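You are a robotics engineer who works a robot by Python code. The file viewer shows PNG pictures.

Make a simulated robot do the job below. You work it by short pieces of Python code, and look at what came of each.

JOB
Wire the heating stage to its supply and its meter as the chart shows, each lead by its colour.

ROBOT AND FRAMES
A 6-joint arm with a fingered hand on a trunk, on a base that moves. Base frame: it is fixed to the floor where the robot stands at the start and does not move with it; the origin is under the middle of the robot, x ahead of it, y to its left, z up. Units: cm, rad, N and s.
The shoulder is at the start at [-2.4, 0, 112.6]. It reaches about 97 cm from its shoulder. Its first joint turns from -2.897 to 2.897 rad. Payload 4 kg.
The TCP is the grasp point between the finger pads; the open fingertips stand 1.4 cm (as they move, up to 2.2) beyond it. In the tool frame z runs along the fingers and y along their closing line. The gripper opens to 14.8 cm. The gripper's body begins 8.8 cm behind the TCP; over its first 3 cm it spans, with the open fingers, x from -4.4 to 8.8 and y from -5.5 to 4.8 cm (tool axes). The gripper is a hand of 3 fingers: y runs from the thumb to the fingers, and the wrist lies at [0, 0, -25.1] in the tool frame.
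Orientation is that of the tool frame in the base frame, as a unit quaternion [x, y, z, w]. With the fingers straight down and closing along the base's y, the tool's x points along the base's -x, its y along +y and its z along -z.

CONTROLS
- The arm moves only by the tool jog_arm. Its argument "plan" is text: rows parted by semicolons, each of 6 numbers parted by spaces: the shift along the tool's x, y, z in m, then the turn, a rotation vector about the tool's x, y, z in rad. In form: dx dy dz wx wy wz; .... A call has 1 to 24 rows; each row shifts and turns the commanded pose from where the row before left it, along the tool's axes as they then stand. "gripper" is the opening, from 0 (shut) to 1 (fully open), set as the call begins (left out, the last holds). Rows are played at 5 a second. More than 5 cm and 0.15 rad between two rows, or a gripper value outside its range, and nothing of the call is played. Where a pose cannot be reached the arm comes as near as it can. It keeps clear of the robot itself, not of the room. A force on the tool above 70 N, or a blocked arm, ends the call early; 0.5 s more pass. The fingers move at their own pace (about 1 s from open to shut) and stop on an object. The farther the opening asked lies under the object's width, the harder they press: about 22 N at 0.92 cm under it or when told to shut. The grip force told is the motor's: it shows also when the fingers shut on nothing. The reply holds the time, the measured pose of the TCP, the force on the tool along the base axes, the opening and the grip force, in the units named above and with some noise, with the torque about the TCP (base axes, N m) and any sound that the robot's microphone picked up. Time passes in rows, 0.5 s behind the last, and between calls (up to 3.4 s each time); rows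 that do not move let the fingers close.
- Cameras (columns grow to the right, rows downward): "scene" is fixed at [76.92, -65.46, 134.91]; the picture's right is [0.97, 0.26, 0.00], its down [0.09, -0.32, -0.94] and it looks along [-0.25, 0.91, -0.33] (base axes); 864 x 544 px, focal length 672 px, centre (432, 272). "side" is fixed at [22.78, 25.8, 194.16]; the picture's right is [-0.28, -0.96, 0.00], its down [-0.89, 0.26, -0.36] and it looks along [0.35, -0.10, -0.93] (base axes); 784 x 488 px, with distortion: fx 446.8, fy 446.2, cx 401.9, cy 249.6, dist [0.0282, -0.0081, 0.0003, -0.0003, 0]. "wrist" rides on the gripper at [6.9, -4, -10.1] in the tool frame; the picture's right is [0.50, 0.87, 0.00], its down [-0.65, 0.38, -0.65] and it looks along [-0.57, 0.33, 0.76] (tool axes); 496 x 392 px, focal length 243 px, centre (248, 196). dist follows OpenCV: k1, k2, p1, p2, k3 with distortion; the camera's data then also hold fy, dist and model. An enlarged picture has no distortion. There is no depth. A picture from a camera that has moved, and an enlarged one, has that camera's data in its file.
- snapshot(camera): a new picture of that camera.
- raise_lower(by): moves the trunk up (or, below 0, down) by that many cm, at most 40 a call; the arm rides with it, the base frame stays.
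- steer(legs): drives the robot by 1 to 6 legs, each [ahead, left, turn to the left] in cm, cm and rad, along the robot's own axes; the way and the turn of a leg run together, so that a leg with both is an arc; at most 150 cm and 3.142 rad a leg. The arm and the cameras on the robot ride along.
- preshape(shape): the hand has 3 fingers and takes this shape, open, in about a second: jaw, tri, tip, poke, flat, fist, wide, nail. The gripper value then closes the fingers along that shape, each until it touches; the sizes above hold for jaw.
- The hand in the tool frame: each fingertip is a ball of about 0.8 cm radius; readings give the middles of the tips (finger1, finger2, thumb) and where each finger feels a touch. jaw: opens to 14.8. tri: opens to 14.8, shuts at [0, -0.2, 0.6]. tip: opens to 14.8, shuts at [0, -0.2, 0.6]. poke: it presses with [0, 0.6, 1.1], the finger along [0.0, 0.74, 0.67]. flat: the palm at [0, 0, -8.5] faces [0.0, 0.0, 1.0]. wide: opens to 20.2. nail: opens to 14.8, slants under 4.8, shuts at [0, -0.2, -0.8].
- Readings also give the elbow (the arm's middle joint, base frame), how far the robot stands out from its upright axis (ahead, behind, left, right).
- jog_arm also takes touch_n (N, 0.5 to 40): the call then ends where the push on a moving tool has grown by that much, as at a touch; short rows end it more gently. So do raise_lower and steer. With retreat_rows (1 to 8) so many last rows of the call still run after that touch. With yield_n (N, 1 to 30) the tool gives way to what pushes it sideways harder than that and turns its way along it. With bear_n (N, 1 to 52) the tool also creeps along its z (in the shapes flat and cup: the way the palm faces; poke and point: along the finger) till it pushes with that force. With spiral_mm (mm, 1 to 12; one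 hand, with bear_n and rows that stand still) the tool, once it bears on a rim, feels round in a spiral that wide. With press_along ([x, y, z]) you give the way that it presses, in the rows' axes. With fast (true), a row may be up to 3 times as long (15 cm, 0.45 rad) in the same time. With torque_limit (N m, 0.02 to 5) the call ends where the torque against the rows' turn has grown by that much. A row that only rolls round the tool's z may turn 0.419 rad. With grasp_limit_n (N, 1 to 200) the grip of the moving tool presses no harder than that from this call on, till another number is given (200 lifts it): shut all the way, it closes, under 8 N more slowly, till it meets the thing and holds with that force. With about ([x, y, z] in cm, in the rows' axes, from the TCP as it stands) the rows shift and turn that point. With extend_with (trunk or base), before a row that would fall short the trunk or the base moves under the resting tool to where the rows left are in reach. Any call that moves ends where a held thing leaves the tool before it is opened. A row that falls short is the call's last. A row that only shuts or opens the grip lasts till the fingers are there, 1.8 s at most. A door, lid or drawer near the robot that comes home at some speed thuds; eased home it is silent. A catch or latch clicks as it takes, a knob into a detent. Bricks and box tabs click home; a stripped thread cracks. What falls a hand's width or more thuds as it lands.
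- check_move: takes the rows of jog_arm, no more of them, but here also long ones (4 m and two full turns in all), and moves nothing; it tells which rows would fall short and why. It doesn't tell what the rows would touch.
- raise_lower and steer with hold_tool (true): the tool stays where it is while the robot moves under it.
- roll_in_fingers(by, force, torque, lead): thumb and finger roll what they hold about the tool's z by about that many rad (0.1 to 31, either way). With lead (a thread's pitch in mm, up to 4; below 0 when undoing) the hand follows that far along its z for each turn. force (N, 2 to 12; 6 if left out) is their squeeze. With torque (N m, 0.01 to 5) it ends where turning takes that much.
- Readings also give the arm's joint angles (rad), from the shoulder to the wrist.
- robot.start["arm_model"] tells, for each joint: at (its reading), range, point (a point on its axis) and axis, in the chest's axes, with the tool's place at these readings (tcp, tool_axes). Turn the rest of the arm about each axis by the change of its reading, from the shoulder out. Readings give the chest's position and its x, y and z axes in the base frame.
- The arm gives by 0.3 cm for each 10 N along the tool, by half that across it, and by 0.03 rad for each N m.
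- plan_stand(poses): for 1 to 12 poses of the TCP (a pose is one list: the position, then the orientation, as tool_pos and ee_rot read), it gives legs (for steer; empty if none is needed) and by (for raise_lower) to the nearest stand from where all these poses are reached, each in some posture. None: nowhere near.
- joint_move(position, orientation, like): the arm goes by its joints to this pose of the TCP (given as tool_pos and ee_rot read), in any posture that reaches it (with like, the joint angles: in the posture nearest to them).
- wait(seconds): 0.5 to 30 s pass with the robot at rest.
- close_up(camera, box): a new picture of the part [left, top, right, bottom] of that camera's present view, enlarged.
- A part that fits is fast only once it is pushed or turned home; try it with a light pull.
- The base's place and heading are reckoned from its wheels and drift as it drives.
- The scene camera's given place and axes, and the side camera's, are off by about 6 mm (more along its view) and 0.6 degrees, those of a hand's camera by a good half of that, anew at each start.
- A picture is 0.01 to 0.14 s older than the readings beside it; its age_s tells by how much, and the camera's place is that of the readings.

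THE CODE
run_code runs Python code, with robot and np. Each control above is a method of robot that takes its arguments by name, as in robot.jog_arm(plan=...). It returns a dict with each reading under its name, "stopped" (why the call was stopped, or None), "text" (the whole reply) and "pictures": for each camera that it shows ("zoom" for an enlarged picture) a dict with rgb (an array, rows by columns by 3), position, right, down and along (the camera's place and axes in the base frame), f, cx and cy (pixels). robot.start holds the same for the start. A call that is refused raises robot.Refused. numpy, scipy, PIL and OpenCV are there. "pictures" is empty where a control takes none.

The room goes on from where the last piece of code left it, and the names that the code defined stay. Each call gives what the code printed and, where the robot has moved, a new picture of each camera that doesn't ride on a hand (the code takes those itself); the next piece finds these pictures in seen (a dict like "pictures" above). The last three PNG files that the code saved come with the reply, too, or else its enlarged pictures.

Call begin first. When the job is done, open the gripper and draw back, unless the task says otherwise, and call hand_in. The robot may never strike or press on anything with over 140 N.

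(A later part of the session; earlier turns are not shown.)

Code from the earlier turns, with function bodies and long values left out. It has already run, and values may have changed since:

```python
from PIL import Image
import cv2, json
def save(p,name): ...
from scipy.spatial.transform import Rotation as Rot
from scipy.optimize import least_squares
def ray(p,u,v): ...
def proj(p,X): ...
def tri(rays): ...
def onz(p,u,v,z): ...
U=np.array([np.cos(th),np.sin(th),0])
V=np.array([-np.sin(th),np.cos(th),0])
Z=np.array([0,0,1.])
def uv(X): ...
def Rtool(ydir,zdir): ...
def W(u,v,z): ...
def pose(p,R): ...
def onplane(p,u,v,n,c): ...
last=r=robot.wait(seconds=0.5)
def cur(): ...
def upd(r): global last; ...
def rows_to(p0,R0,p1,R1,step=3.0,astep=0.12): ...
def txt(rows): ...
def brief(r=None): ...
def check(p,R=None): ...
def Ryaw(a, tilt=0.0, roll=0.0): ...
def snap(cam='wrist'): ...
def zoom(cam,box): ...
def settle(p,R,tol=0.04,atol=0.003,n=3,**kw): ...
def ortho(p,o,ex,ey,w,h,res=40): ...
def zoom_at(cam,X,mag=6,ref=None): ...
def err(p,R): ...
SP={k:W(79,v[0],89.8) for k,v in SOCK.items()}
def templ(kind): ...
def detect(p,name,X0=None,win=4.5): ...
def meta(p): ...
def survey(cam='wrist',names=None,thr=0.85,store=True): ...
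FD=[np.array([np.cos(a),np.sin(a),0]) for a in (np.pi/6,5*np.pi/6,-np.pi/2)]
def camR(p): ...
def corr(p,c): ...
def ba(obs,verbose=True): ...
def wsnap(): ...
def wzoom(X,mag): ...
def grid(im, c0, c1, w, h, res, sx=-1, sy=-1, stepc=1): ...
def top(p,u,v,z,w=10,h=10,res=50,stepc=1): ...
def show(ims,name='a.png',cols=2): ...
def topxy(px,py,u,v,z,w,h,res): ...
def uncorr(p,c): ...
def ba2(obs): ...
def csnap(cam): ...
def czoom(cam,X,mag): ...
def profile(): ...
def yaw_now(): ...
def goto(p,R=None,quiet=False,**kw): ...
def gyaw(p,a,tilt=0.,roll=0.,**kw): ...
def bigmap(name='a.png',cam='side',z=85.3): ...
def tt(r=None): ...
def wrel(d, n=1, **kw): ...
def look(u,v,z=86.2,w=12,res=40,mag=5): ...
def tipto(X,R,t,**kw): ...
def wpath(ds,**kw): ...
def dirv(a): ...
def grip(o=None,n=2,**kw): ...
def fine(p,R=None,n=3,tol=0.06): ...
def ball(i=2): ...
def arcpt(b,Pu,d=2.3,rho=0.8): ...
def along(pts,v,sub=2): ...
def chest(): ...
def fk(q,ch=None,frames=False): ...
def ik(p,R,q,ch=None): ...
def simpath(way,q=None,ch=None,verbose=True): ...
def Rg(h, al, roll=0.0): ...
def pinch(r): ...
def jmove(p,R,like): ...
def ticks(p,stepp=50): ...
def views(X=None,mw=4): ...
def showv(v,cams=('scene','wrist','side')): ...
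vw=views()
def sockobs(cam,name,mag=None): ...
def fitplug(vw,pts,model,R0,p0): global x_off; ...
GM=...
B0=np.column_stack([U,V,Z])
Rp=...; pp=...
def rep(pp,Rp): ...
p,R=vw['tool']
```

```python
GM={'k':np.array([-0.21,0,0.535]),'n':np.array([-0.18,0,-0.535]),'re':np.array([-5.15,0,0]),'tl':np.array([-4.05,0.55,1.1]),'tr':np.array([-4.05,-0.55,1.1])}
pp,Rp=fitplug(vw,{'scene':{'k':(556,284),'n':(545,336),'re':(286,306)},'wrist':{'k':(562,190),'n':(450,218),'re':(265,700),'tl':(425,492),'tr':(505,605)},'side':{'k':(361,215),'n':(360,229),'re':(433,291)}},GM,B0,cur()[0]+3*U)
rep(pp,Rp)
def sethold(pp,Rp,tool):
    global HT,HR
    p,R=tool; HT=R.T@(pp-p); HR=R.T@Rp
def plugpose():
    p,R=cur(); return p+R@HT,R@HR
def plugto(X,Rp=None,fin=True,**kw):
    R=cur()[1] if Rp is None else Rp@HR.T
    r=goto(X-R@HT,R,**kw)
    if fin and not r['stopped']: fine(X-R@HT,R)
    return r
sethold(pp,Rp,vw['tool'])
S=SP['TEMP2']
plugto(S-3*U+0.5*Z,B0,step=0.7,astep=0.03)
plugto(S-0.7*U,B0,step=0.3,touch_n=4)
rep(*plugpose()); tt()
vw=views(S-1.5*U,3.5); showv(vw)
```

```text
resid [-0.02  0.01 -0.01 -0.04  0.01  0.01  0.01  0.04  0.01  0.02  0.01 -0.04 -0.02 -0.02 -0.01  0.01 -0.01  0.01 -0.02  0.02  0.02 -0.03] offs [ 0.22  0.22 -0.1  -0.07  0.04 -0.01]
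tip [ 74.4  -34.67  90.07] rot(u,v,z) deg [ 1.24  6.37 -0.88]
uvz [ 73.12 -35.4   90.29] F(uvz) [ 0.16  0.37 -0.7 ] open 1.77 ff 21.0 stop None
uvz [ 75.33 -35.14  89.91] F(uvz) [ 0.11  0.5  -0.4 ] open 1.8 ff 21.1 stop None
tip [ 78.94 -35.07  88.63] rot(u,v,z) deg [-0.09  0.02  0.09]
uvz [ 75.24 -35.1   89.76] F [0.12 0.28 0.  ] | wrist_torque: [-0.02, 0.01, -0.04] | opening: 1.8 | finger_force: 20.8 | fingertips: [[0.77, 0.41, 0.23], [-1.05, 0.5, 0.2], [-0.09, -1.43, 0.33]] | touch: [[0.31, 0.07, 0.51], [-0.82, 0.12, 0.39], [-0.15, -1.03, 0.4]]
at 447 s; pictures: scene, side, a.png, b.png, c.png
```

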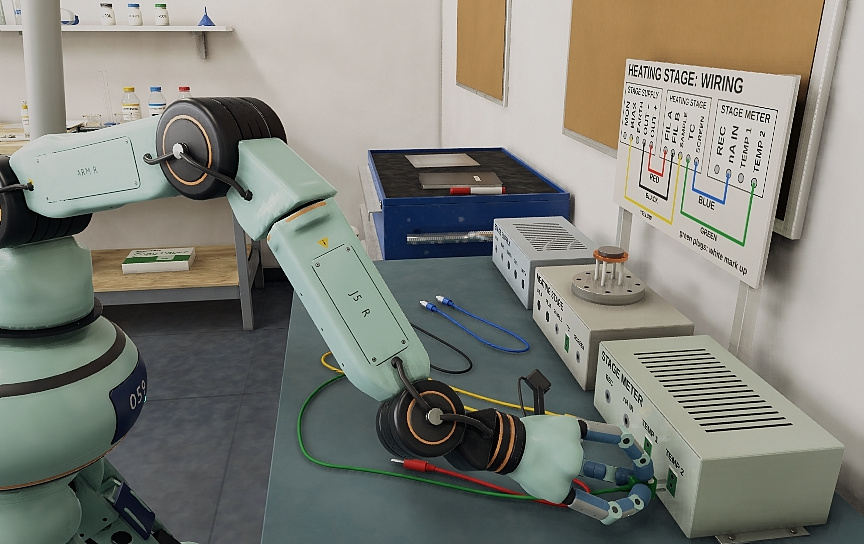

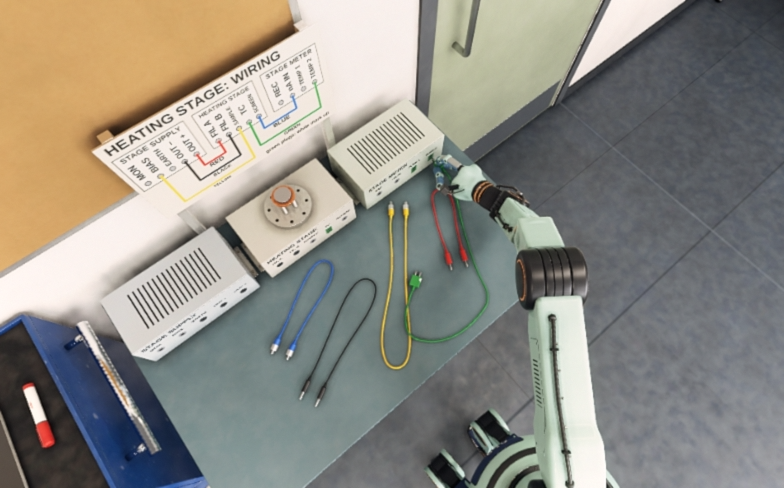

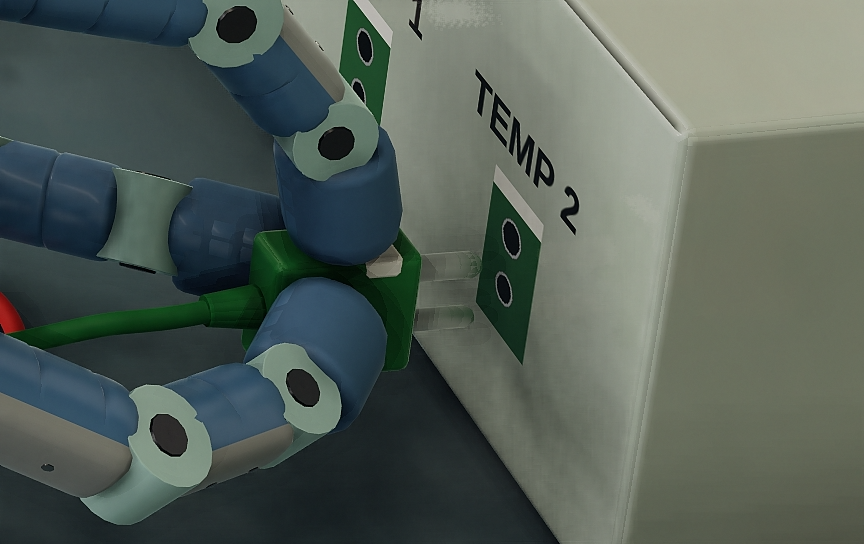

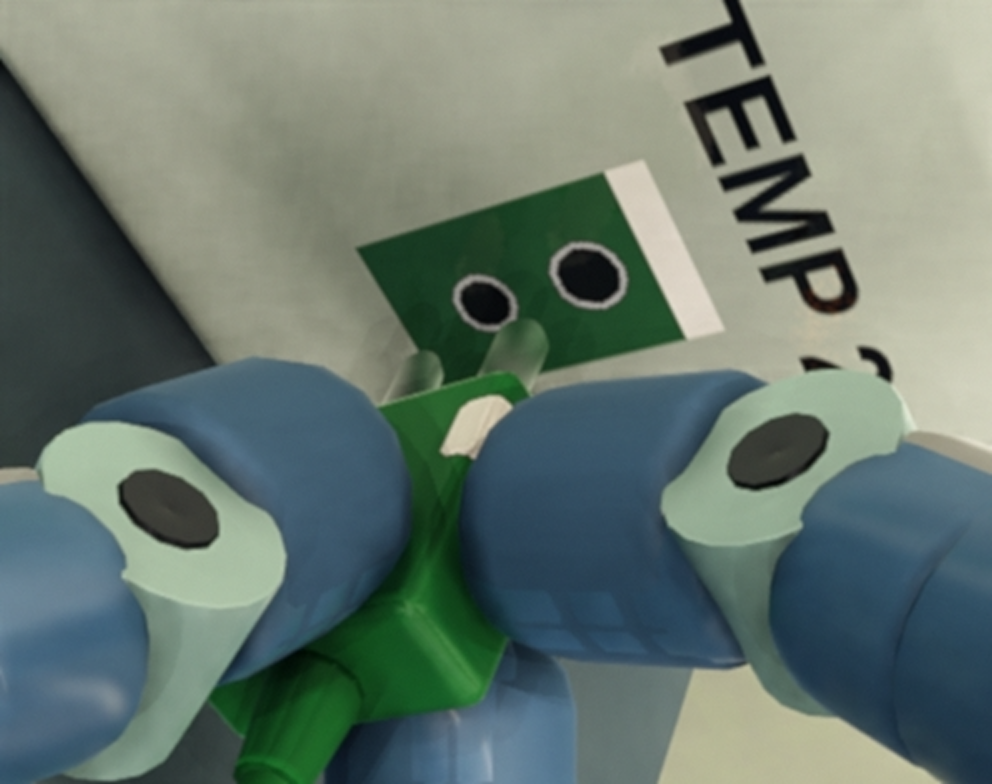

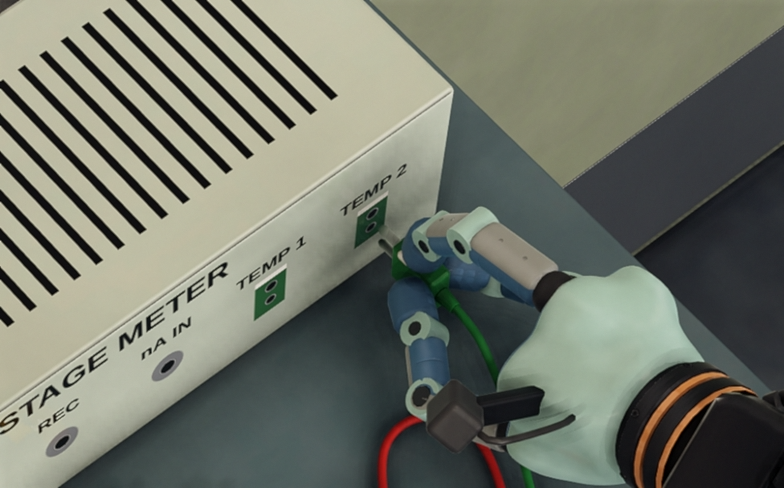

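```python
def t2(vw,s=None,w=None,d=None):
    rs=[]
    if s: rs.append(ray(vw['scene'],*s))
    if w: rs.append(ray(vw['wrist'],w[0]/2,w[1]/2))
    if d: rs.append(ray(vw['side'],*d))
    return tri(rs)
k,e1=t2(vw,(468,265),(520,345)); hk,e2=t2(vw,(511,238),(588,275))
n,e3=t2(vw,(463,317),(422,372)); hn,e4=t2(vw,(503,289),(485,302))
print(uv(hk-k),uv(hn-n),e1,e2,e3,e4,uv(hk),uv(hn))
re,e=t2(vw,(203,310),(265,778),(455,308)); print(uv((k+n)/2-re),e)
```

```text
[0.8  0.05 0.47] [0.77 0.1  0.46] [0.06, 0.06] [0.05, 0.05] [0.06, 0.06] [0.05, 0.05] [ 79.65 -35.17  89.27] [ 79.63 -35.16  88.16]
[ 5.    0.01 -0.15] [0.07, 0.15, 0.1]
at 447 s; pictures: none, as the robot has not moved
```

```python
def adjust(d,rot=(0,0,0),**kw):
    X,Rp=plugpose(); Rn=Rot.from_rotvec(W(*np.radians(rot))).as_matrix()@Rp
    return plugto(X+W(*d),Rn,step=0.15,**kw)
adjust((0.25,0.07,0.47),(0,-1.5,0)); rep(*plugpose())
vw=views(S-1.5*U,3.5); showv(vw,('scene','wrist'))
```

```text
uvz [ 75.44 -35.13  90.13] F(uvz) [ 0.45 -0.74 -0.2 ] open 1.8 ff 21.0 stop None
tip [ 79.11 -35.09  89.09] rot(u,v,z) deg [ 0.06 -1.35  0.21]
at 451 s; pictures: scene, side, a.png, b.png
```

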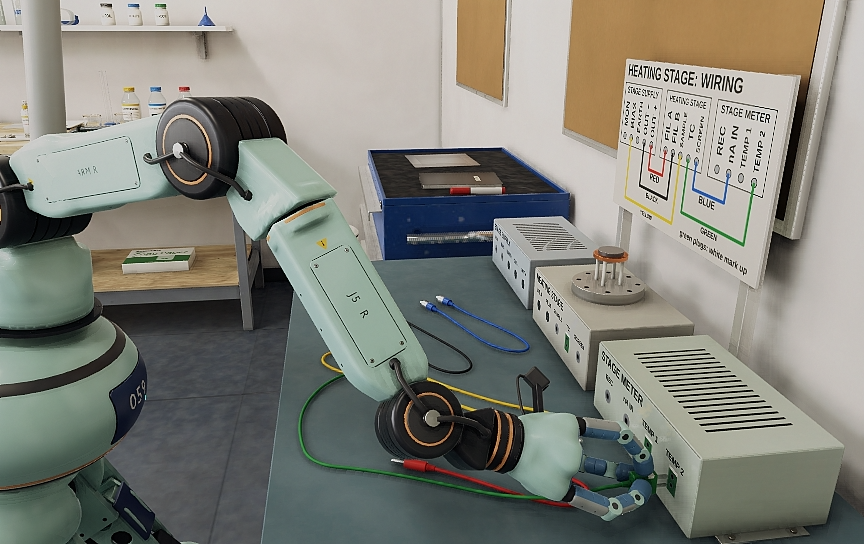

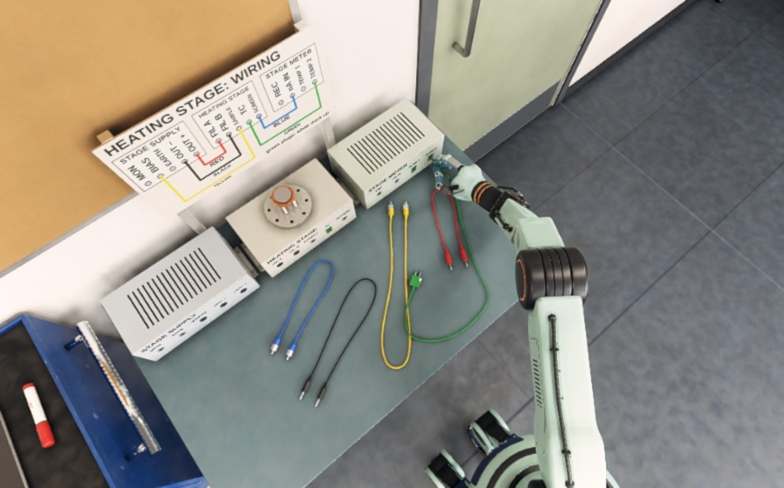

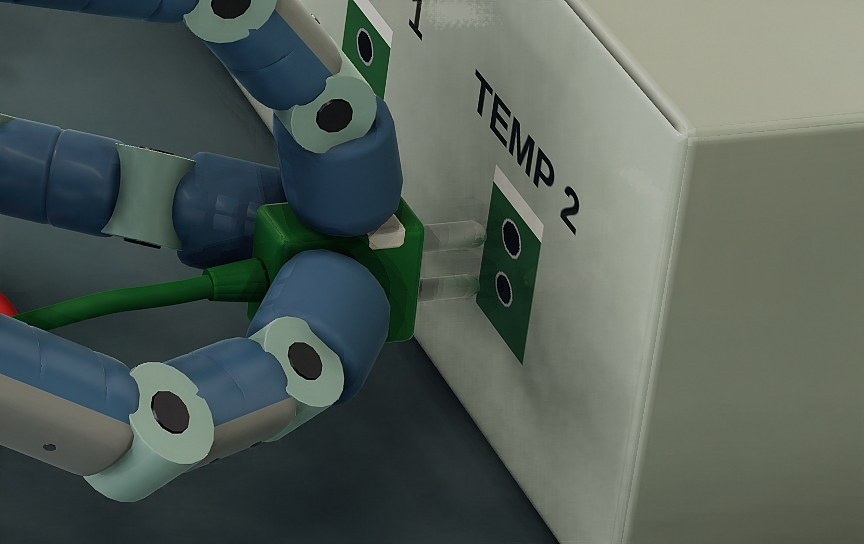

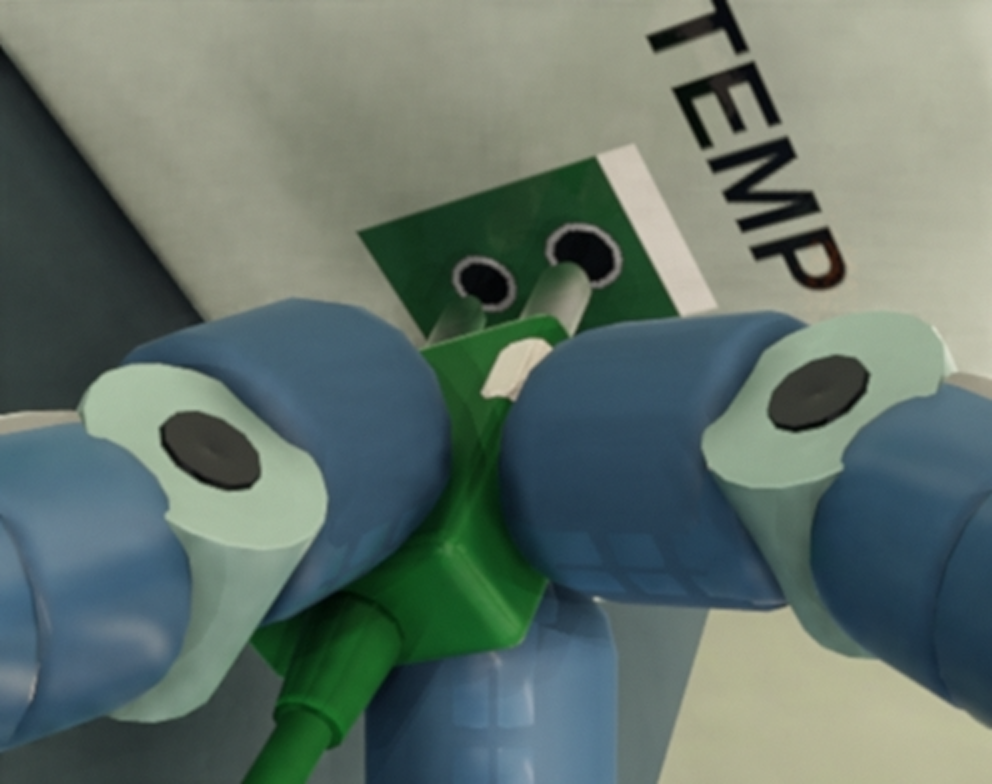

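```python
k,e1=t2(vw,(473,234),(563,287)); hk,e2=t2(vw,(511,238),(584,256))
n,e3=t2(vw,(469,286),(465,315)); hn,e4=t2(vw,(503,289),(484,283))
d=uv((hk-k+hn-n)/2); print(uv(hk-k),uv(hn-n))
wrel((0.2,d[1],d[2]),3)
def push(dist,stepd=0.1,fmax=8,verbose=True):
    n=int(round(dist/stepd))
    for i in range(n):
        p,R=cur(); row=np.r_[R.T@(U*stepd)/100,0,0,0]
        r=upd(robot.jog_arm(plan=txt([row,np.zeros(6),np.zeros(6),np.zeros(6)])))
        F=uv(np.array(r.get('mean force',r['force'])))
        snd=[l for l in r['text'].split('\n') if any(w in l.lower() for w in('click','sound','heard','snap','thud'))]
        if verbose: print(uv(plugpose()[0]),'F',F,'ff',r['finger_force'],snd or '',r['stopped'] or '')
        if -F[0]>fmax or r['stopped']: break
    return F
push(1.0,0.1,6)
vw=views(S-1.5*U,3.5); showv(vw,('scene','wrist'))
```

```text
[ 0.67 -0.14 -0.06] [ 0.62 -0.09 -0.06]
[ 79.44 -35.    89.  ] F [ 0.33  0.   -0.14] ff 19.9  
[ 79.49 -35.13  89.01] F [-0.06  0.19 -0.19] ff 20.6  
[ 79.67 -35.23  88.97] F [ 0.06 -0.27 -0.45] ff 20.8  
[ 79.78 -34.99  89.19] F [-0.33 -0.47 -0.34] ff 20.3  
[ 79.66 -35.05  89.1 ] F [-1.41 -0.49 -0.42] ff 21.1  
[ 79.75 -35.12  89.08] F [-2.3  -0.25 -0.12] ff 21.1  
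[ 79.95 -35.08  89.23] F [-2.34  0.42 -0.16] ff 20.5  
[ 80.02 -35.14  89.15] F [-3.67  0.34 -0.09] ff 20.8  
[ 80.07 -35.11  89.05] F [-4.18 -0.03  0.07] ff 20.9  
[ 80.2  -35.14  89.05] F [-2.48  0.69  0.46] ff 20.9
at 465 s; pictures: scene, side, a.png, b.png
```

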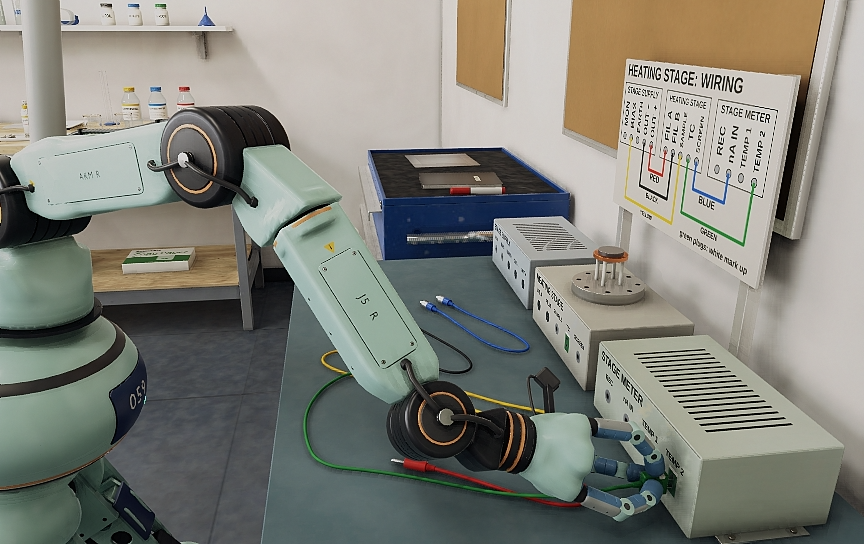

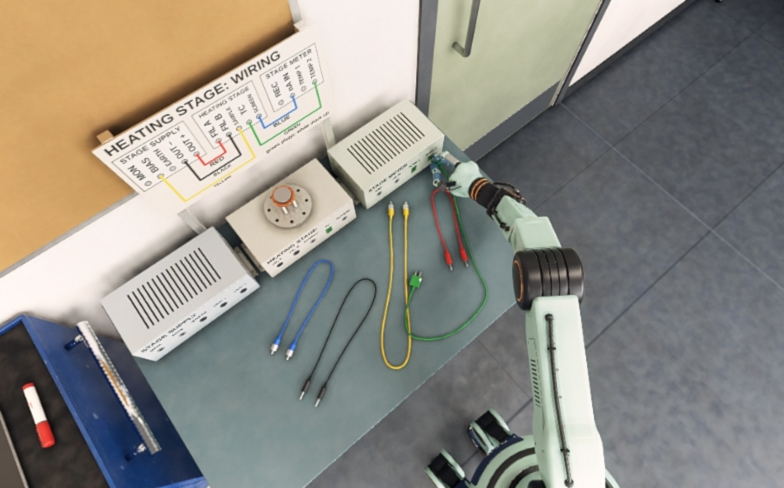

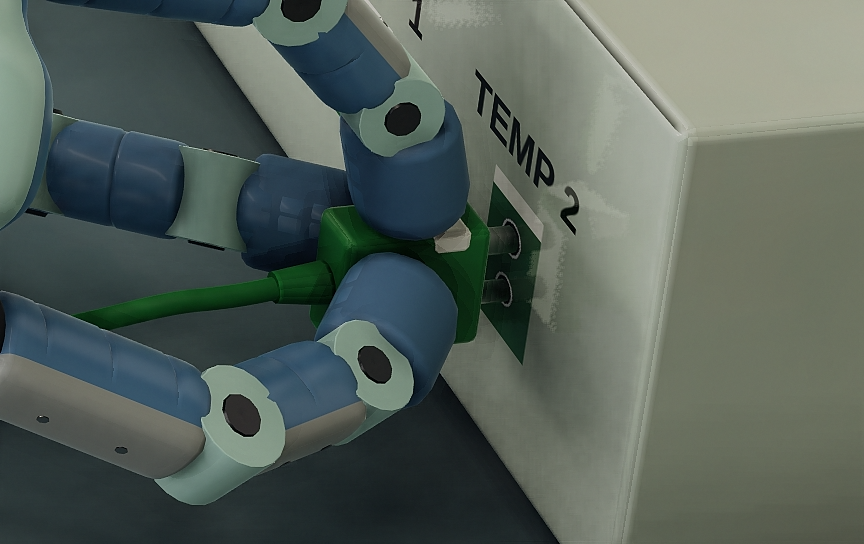

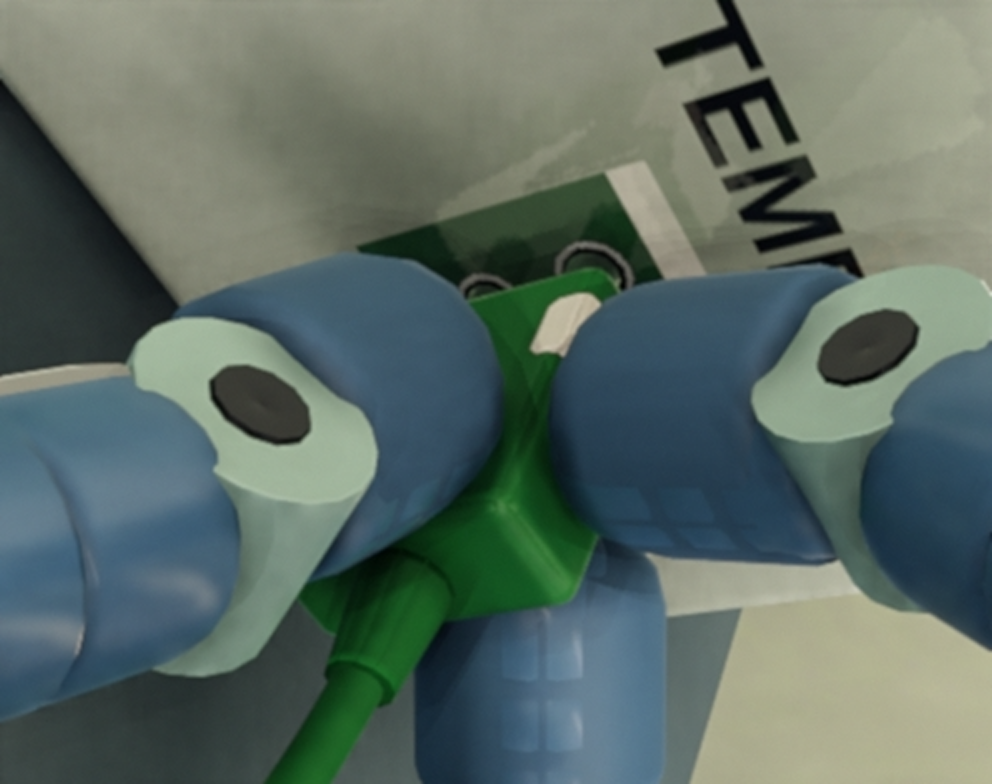

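```python
push(1.5,0.1,14); tt()
vw=views(S-1.5*U,3.5); showv(vw,('scene','wrist'))
```

```text
[ 80.2  -35.14  89.04] F [-2.91  0.43  0.11] ff 20.8  
[ 80.37 -35.21  89.04] F [-4.61  0.63  0.28] ff 20.4  
[ 80.41 -35.2   89.02] F [-4.6   0.26 -0.09] ff 21.6  
[ 80.51 -35.08  89.3 ] F [-5.91  1.33  0.18] ff 21.3  
[ 80.67 -35.2   89.07] F [-6.84  1.63  0.29] ff 22.1  
[ 80.66 -35.19  89.12] F [-8.65  1.1   0.04] ff 21.9  
[ 80.66 -35.18  89.1 ] F [-9.34  1.02  0.41] ff 22.1  
[ 80.74 -35.26  89.26] F [-11.19   1.57   0.03] ff 21.1  
[ 80.78 -35.26  89.26] F [-11.29   2.07   0.68] ff 21.7  
[ 80.74 -35.17  89.23] F [-13.74   2.75   0.66] ff 21.8  
[ 80.76 -35.19  89.24] F [-14.17   2.94   0.77] ff 22.1  
uvz [ 77.03 -35.23  90.29] F [-14.17   2.94   0.77] | wrist_torque: [0.02, 0.11, 0.05] | opening: 1.81 | finger_force: 22.1 | fingertips: [[0.77, 0.41, 0.23], [-1.07, 0.48, 0.34], [0.0, -1.42, 0.42]] | touch: [[0.34, 0.02, 0.47], [-0.84, 0.06, 0.27], [-0.18, -1.0, 0.39]]
at 480 s; pictures: scene, side, a.png, b.png
```

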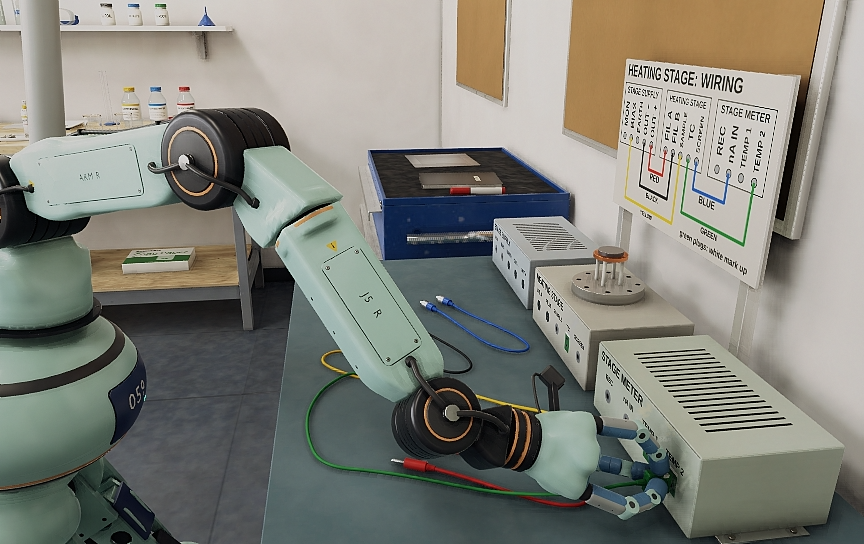

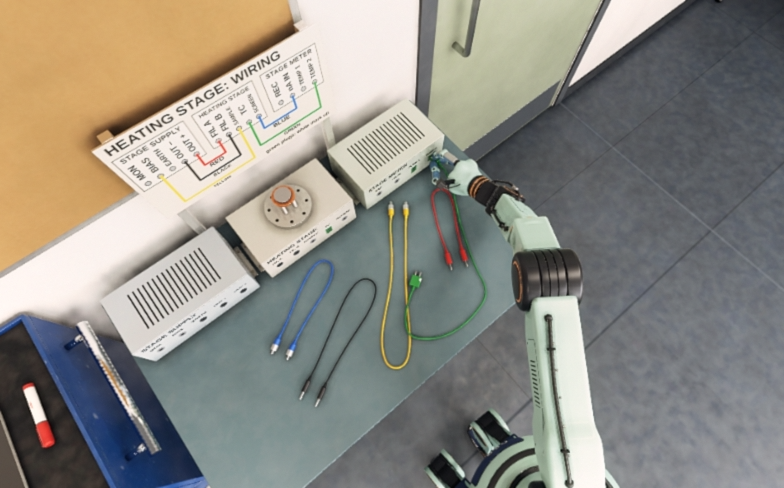

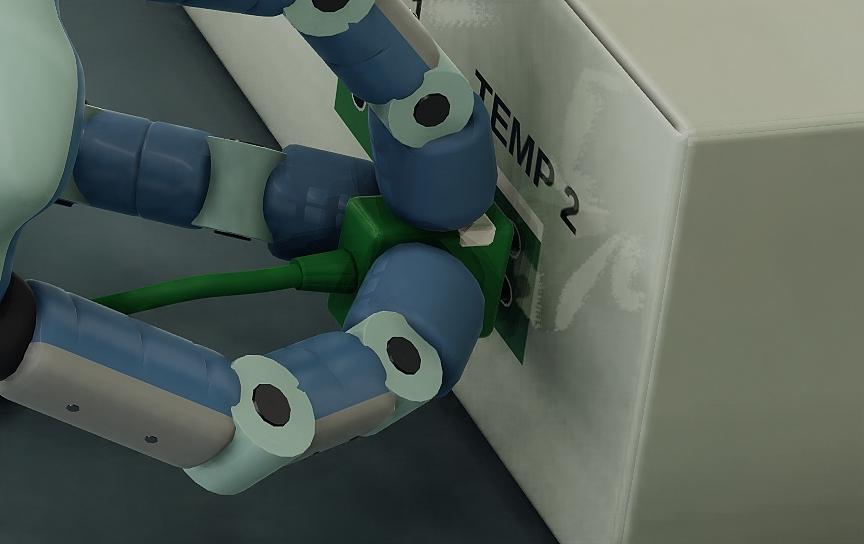

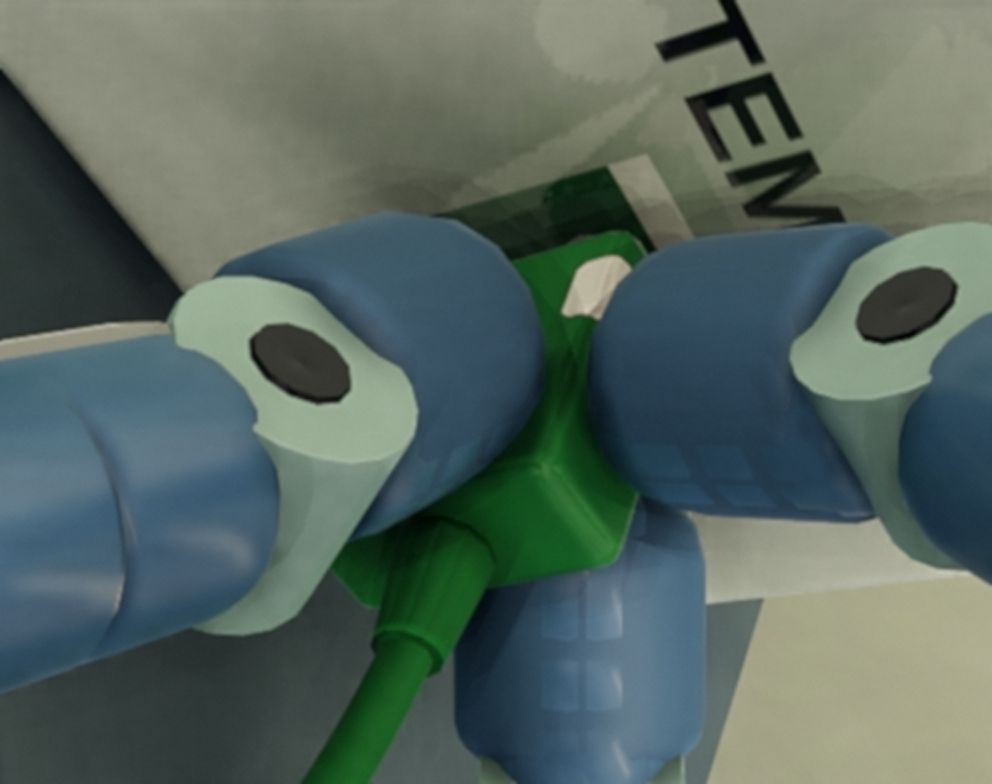

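```python
def wire(p,X,Rp,kind='tc',col=(255,0,255)):
    im=np.asarray(p['rgb']).astype(np.uint8).copy()
    if kind=='tc':
        c=[X+Rp@np.array([a,b,c_]) for a in(-1.45,-4.05) for b in(-.6,.6) for c_ in(-1.15,1.15)]
        E=[(0,1),(2,3),(0,2),(1,3),(4,5),(6,7),(4,6),(5,7),(0,4),(1,5),(2,6),(3,7)]
        q=proj(p,np.array(c))
        for i,j in E: cv2.line(im,tuple(int(x*16) for x in q[i]-.5),tuple(int(x*16) for x in q[j]-.5),col,1,cv2.LINE_AA,4)
    return im
wrel((0,0.15,0.03),2)
push(0.8,0.1,21); tt()
z=czoom('scene',S-1.5*U,6)
show([z,wire(z,S+1.45*U,B0)],cols=1)
```

```text
[ 80.8  -35.18  89.24] F [-14.06   0.99   0.03] ff 21.9  
[ 80.98 -35.1   89.13] F [-12.05   0.55   0.13] ff 21.9 ['heard: snap'] 
[ 81.   -35.1   89.13] F [-14.31   0.85  -0.2 ] ff 21.2  
[ 81.01 -35.1   89.12] F [-14.74   1.26   0.43] ff 21.9  
[ 81.03 -35.11  89.1 ] F [-16.23   1.34   0.19] ff 21.6  
[ 81.21 -35.12  89.23] F [-17.8    0.57   0.47] ff 22.3  
[ 81.34 -35.14  89.2 ] F [-17.68   2.09  -0.12] ff 21.4  
[ 81.35 -35.14  89.2 ] F [-19.06   2.14   0.8 ] ff 22.3  
uvz [ 77.62 -35.17  90.25] F [-19.06   2.14   0.8 ] | wrist_torque: [0.02, 0.09, 0.06] | opening: 1.92 | finger_force: 22.3 | fingertips: [[0.62, 0.3, 0.13], [-1.0, 0.56, 0.36], [-0.06, -1.34, 0.28]] | touch: [[0.37, 0.0, 0.77], [-0.68, 0.22, 0.3], [-0.17, -0.88, 0.24]]
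at 490 s; pictures: scene, side, a.png
```

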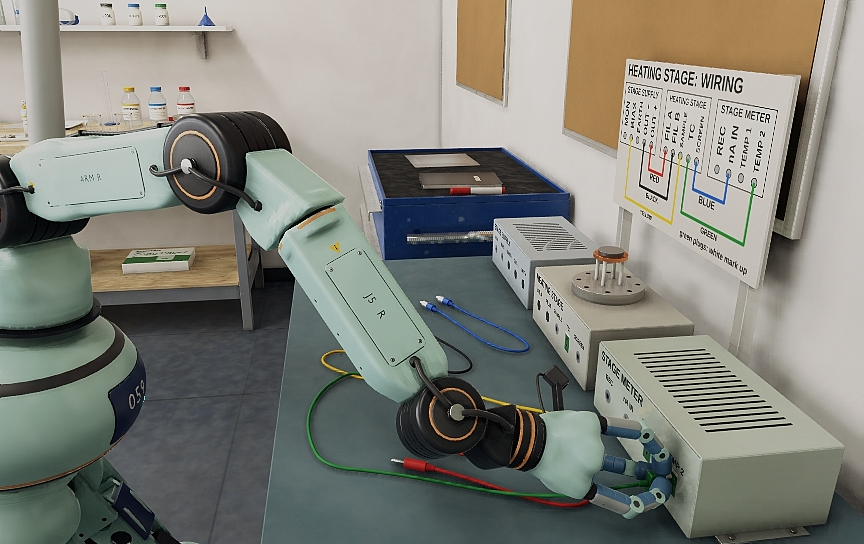

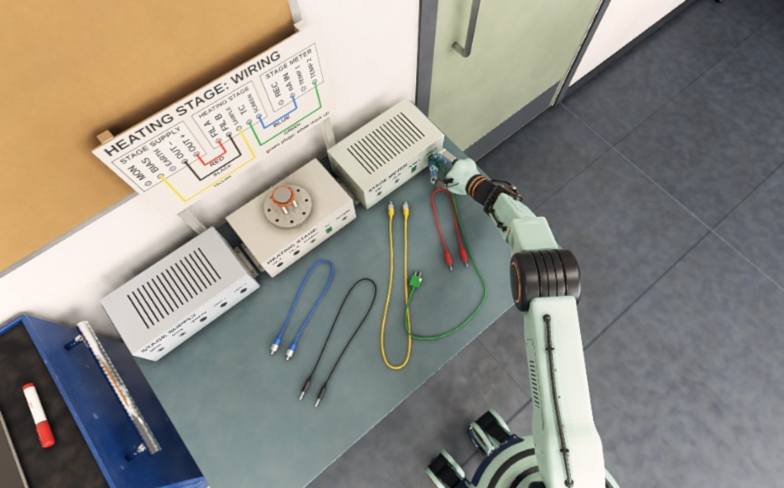

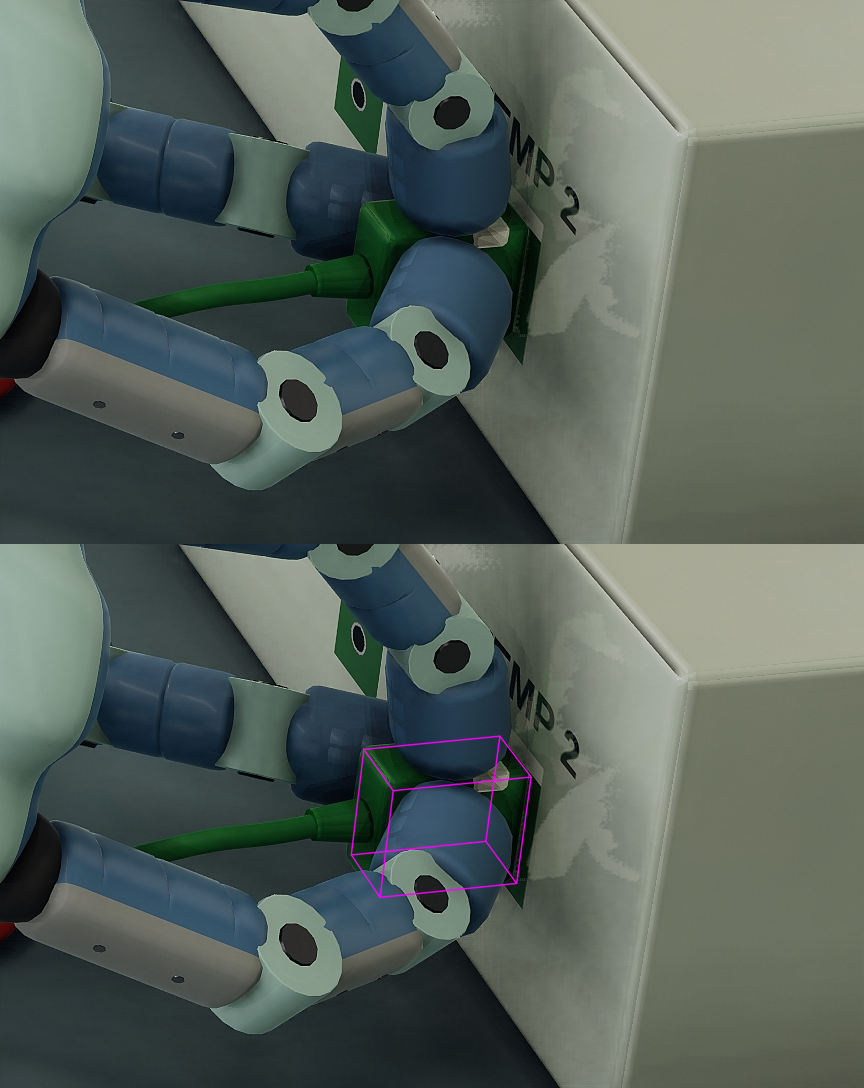

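```python
def Fm():
    r=upd(robot.jog_arm(plan=txt([np.zeros(6)]*3))); return uv(np.array(r['mean force']))
def unload():
    for i in range(8):
        F=Fm()
        if abs(F[0])<2.5: break
        wrel((np.clip(F[0]*0.035,-0.4,0.1),0,0),2)
    return F
def release(o=2.6):
    print('unloaded',unload())
    grip(2.1,2); wrel((-0.4,0,0),2); grip(o,3); tt()
    wrel((-1.5,0,0.2),4); wrel((-2,0,3),4); wrel((-2,0,4),3)
release()
z=czoom('scene',S-1.5*U,6)
show([z,wire(z,S+1.45*U,B0)],cols=1)
```

```text
unloaded [-0.41 -2.68 -0.65]
uvz [ 76.98 -34.98  90.11] F [ 0.88 -1.34  0.63] | wrist_torque: [0.02, 0.02, -0.03] | opening: 2.53 | finger_force: 0.1 | fingertips: [[0.9, 0.57, 0.11], [-1.32, 0.79, 0.3], [0.04, -1.53, 0.29]] | touch: [-, [-0.93, 0.25, 0.31], -]
at 501 s; pictures: scene, side, a.png
```

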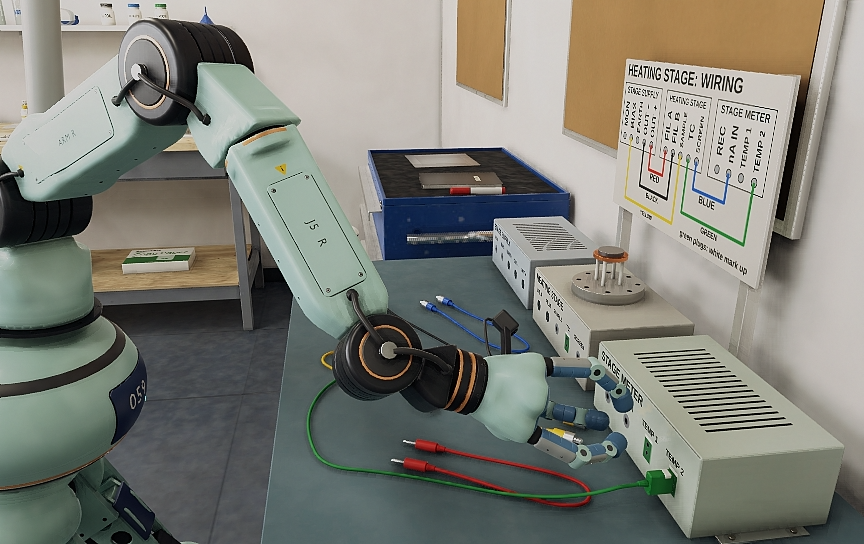

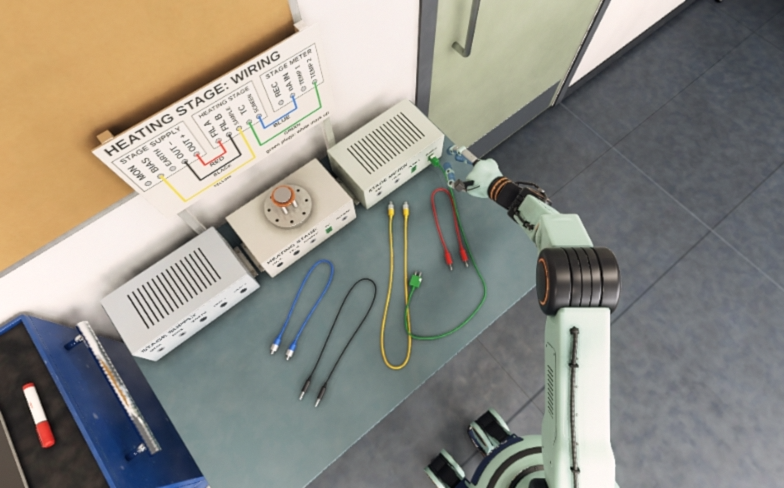

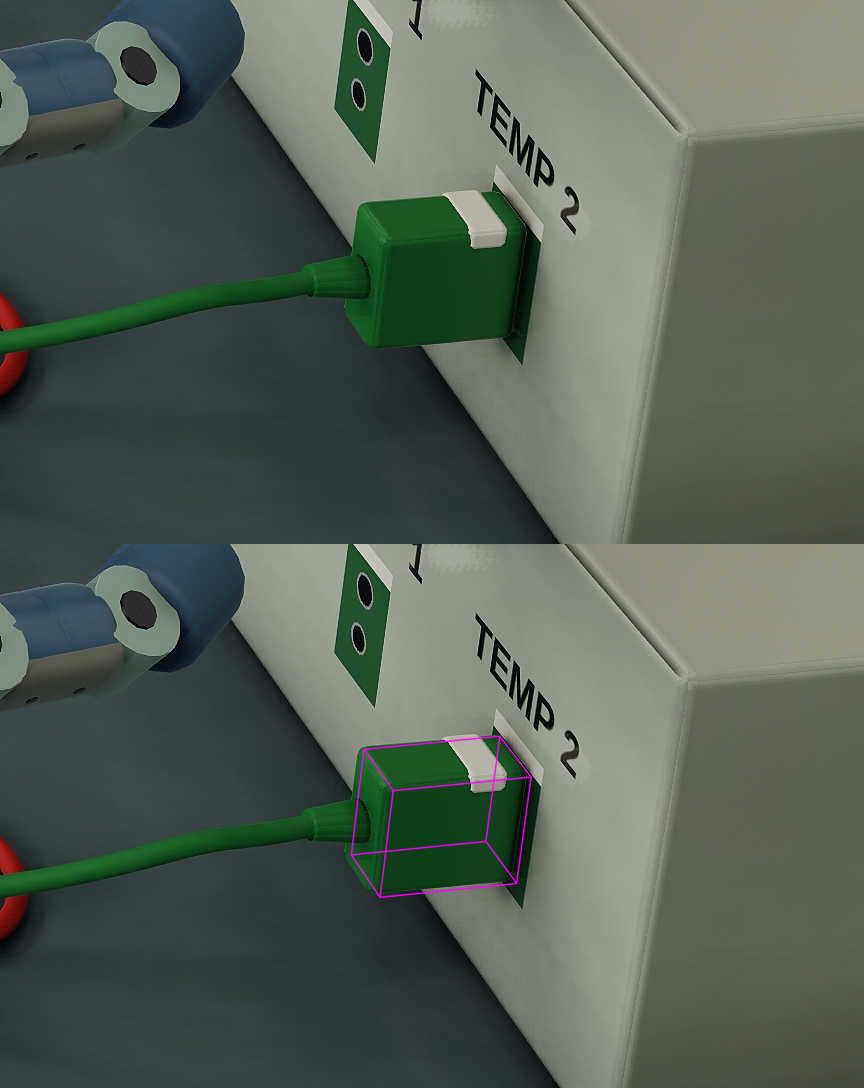

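```python
goto(W(60,-25,108),Rg(0,np.radians(50)))
jmove(W(54,-14,112),Ryaw(-1.0),[0.3,0.2,0,1.9,0,0.9,0.7])
bigmap('b.png')
gyaw(W(55.3,-9.5,92),np.radians(-171),gripper=0.7); print(last['joint angles'])
p=czoom('wrist',W(55.3,-9.5,86),2.2)
show([top(p,55.3,-9.5,86.2,8,8,64),top(czoom('scene',W(55.3,-9.5,86),6),55.3,-9.5,86.2,8,8,64)])
```

```text
uvz [ 59.76 -25.01 107.82] F(uvz) [1.01 0.33 0.  ] open 2.63 ff 0.1 stop None
target q [0.34 0.31 1.51 0.04 1.21 0.64] 2.291060731220591e-06
uvz [ 54.01 -13.91 111.94] F(uvz) [-0.71  0.63 -0.3 ] open 2.65 ff 0.0 stop None
[0.339, 0.312, 0.0, 1.511, 0.04, 1.201, 0.642]
uvz [55.2  -9.63 92.13] F(uvz) [ 0.5  -0.11  0.3 ] open 10.02 ff 0.1 stop None
[0.239, 0.567, 0.0, 1.714, 0.047, 0.749, 2.705]
at 510 s; pictures: scene, side, b.png, a.png
```

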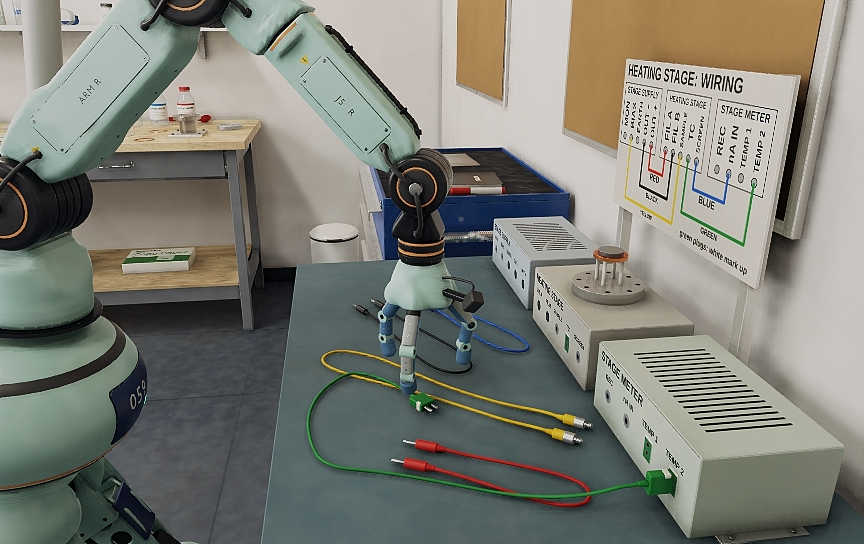

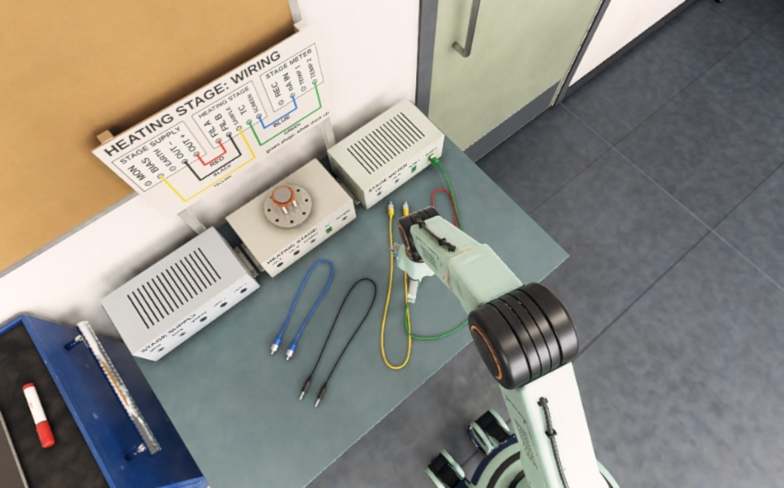

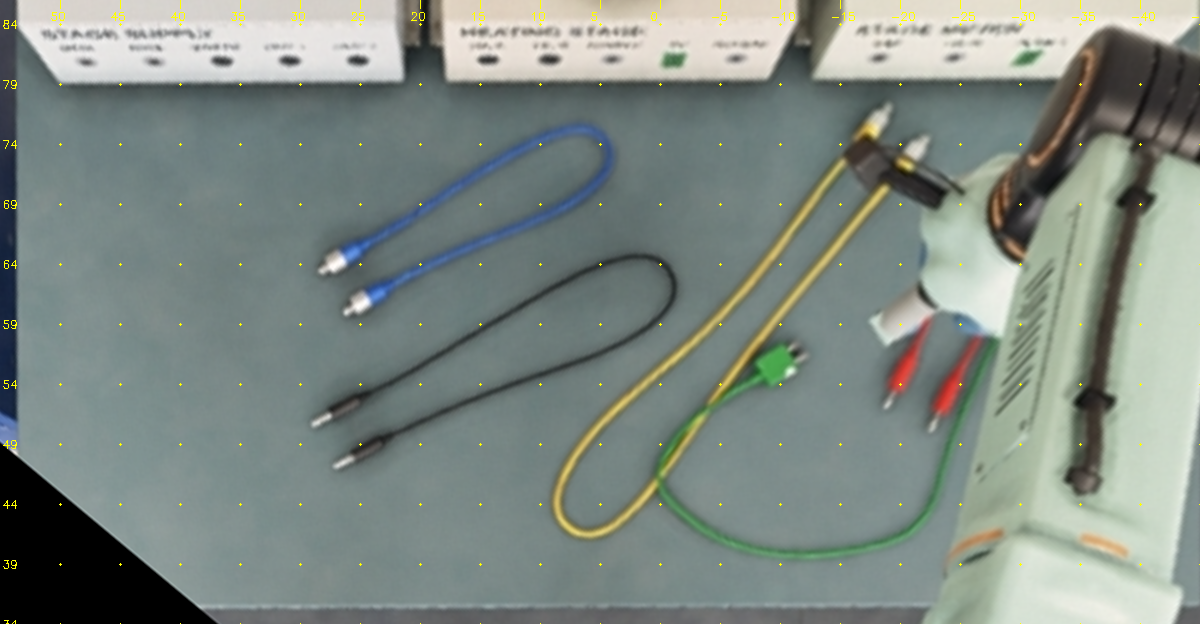

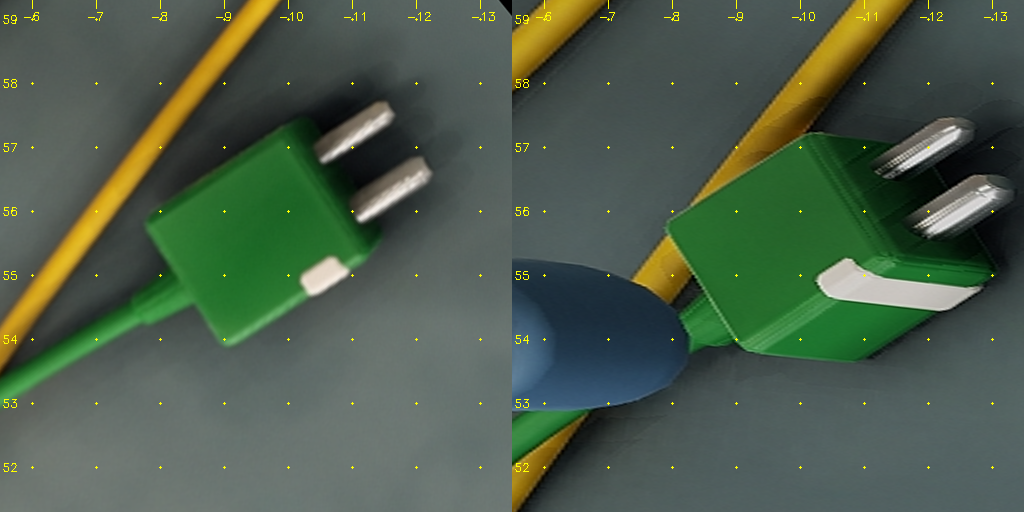

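```python
hA=-1.01; yA=hA-2*np.pi/3
PB=lambda r,i: -0.5*r*FD[i]+np.array([0,0,0.58])
grip(3.6)
R=Ryaw(yA); G=W(55.55,-9.5,0)+0.15*dirv(hA)
Gs=G-0.15*np.cross(Z,dirv(hA))
gyaw(Gs+87.8*Z-R@PB(2.1,1),yA,step=1); fine(Gs+87.8*Z-R@PB(2.1,1),R)
tipto(Gs+85.7*Z,R,PB(2.1,1),step=0.1,touch_n=3); tt()
a1=czoom('wrist',W(55.5,-9.5,86),2.2)
show([a1,czoom('scene',W(55.5,-9.5,86),6)])
```

```text
uvz [54.98 -8.7  88.36] F(uvz) [-0.87  1.03  0.3 ] open 3.6 ff 0.1 stop None
uvz [54.85 -8.82 86.63] F(uvz) [-0.29  0.34  2.  ] open 3.63 ff 0.1 stop stopped in row 20: the force on the tool changed by as much as was asked; the commanded pose now lies on the row's line, as far along as the tool got
uvz [54.85 -8.82 86.63] F [-0.29  0.34  2.  ] | wrist_torque: [0.02, 0.03, 0.0] | opening: 3.63 | finger_force: 0.1 | fingertips: [[2.22, 1.3, 0.66], [-2.18, 1.31, 0.62], [0.09, -2.64, 0.58]] | stopped in row 20: the force on the tool changed by as much as was asked; the commanded pose now lies on the row's line, as far along as the tool got
at 518 s; pictures: scene, side, a.png
```

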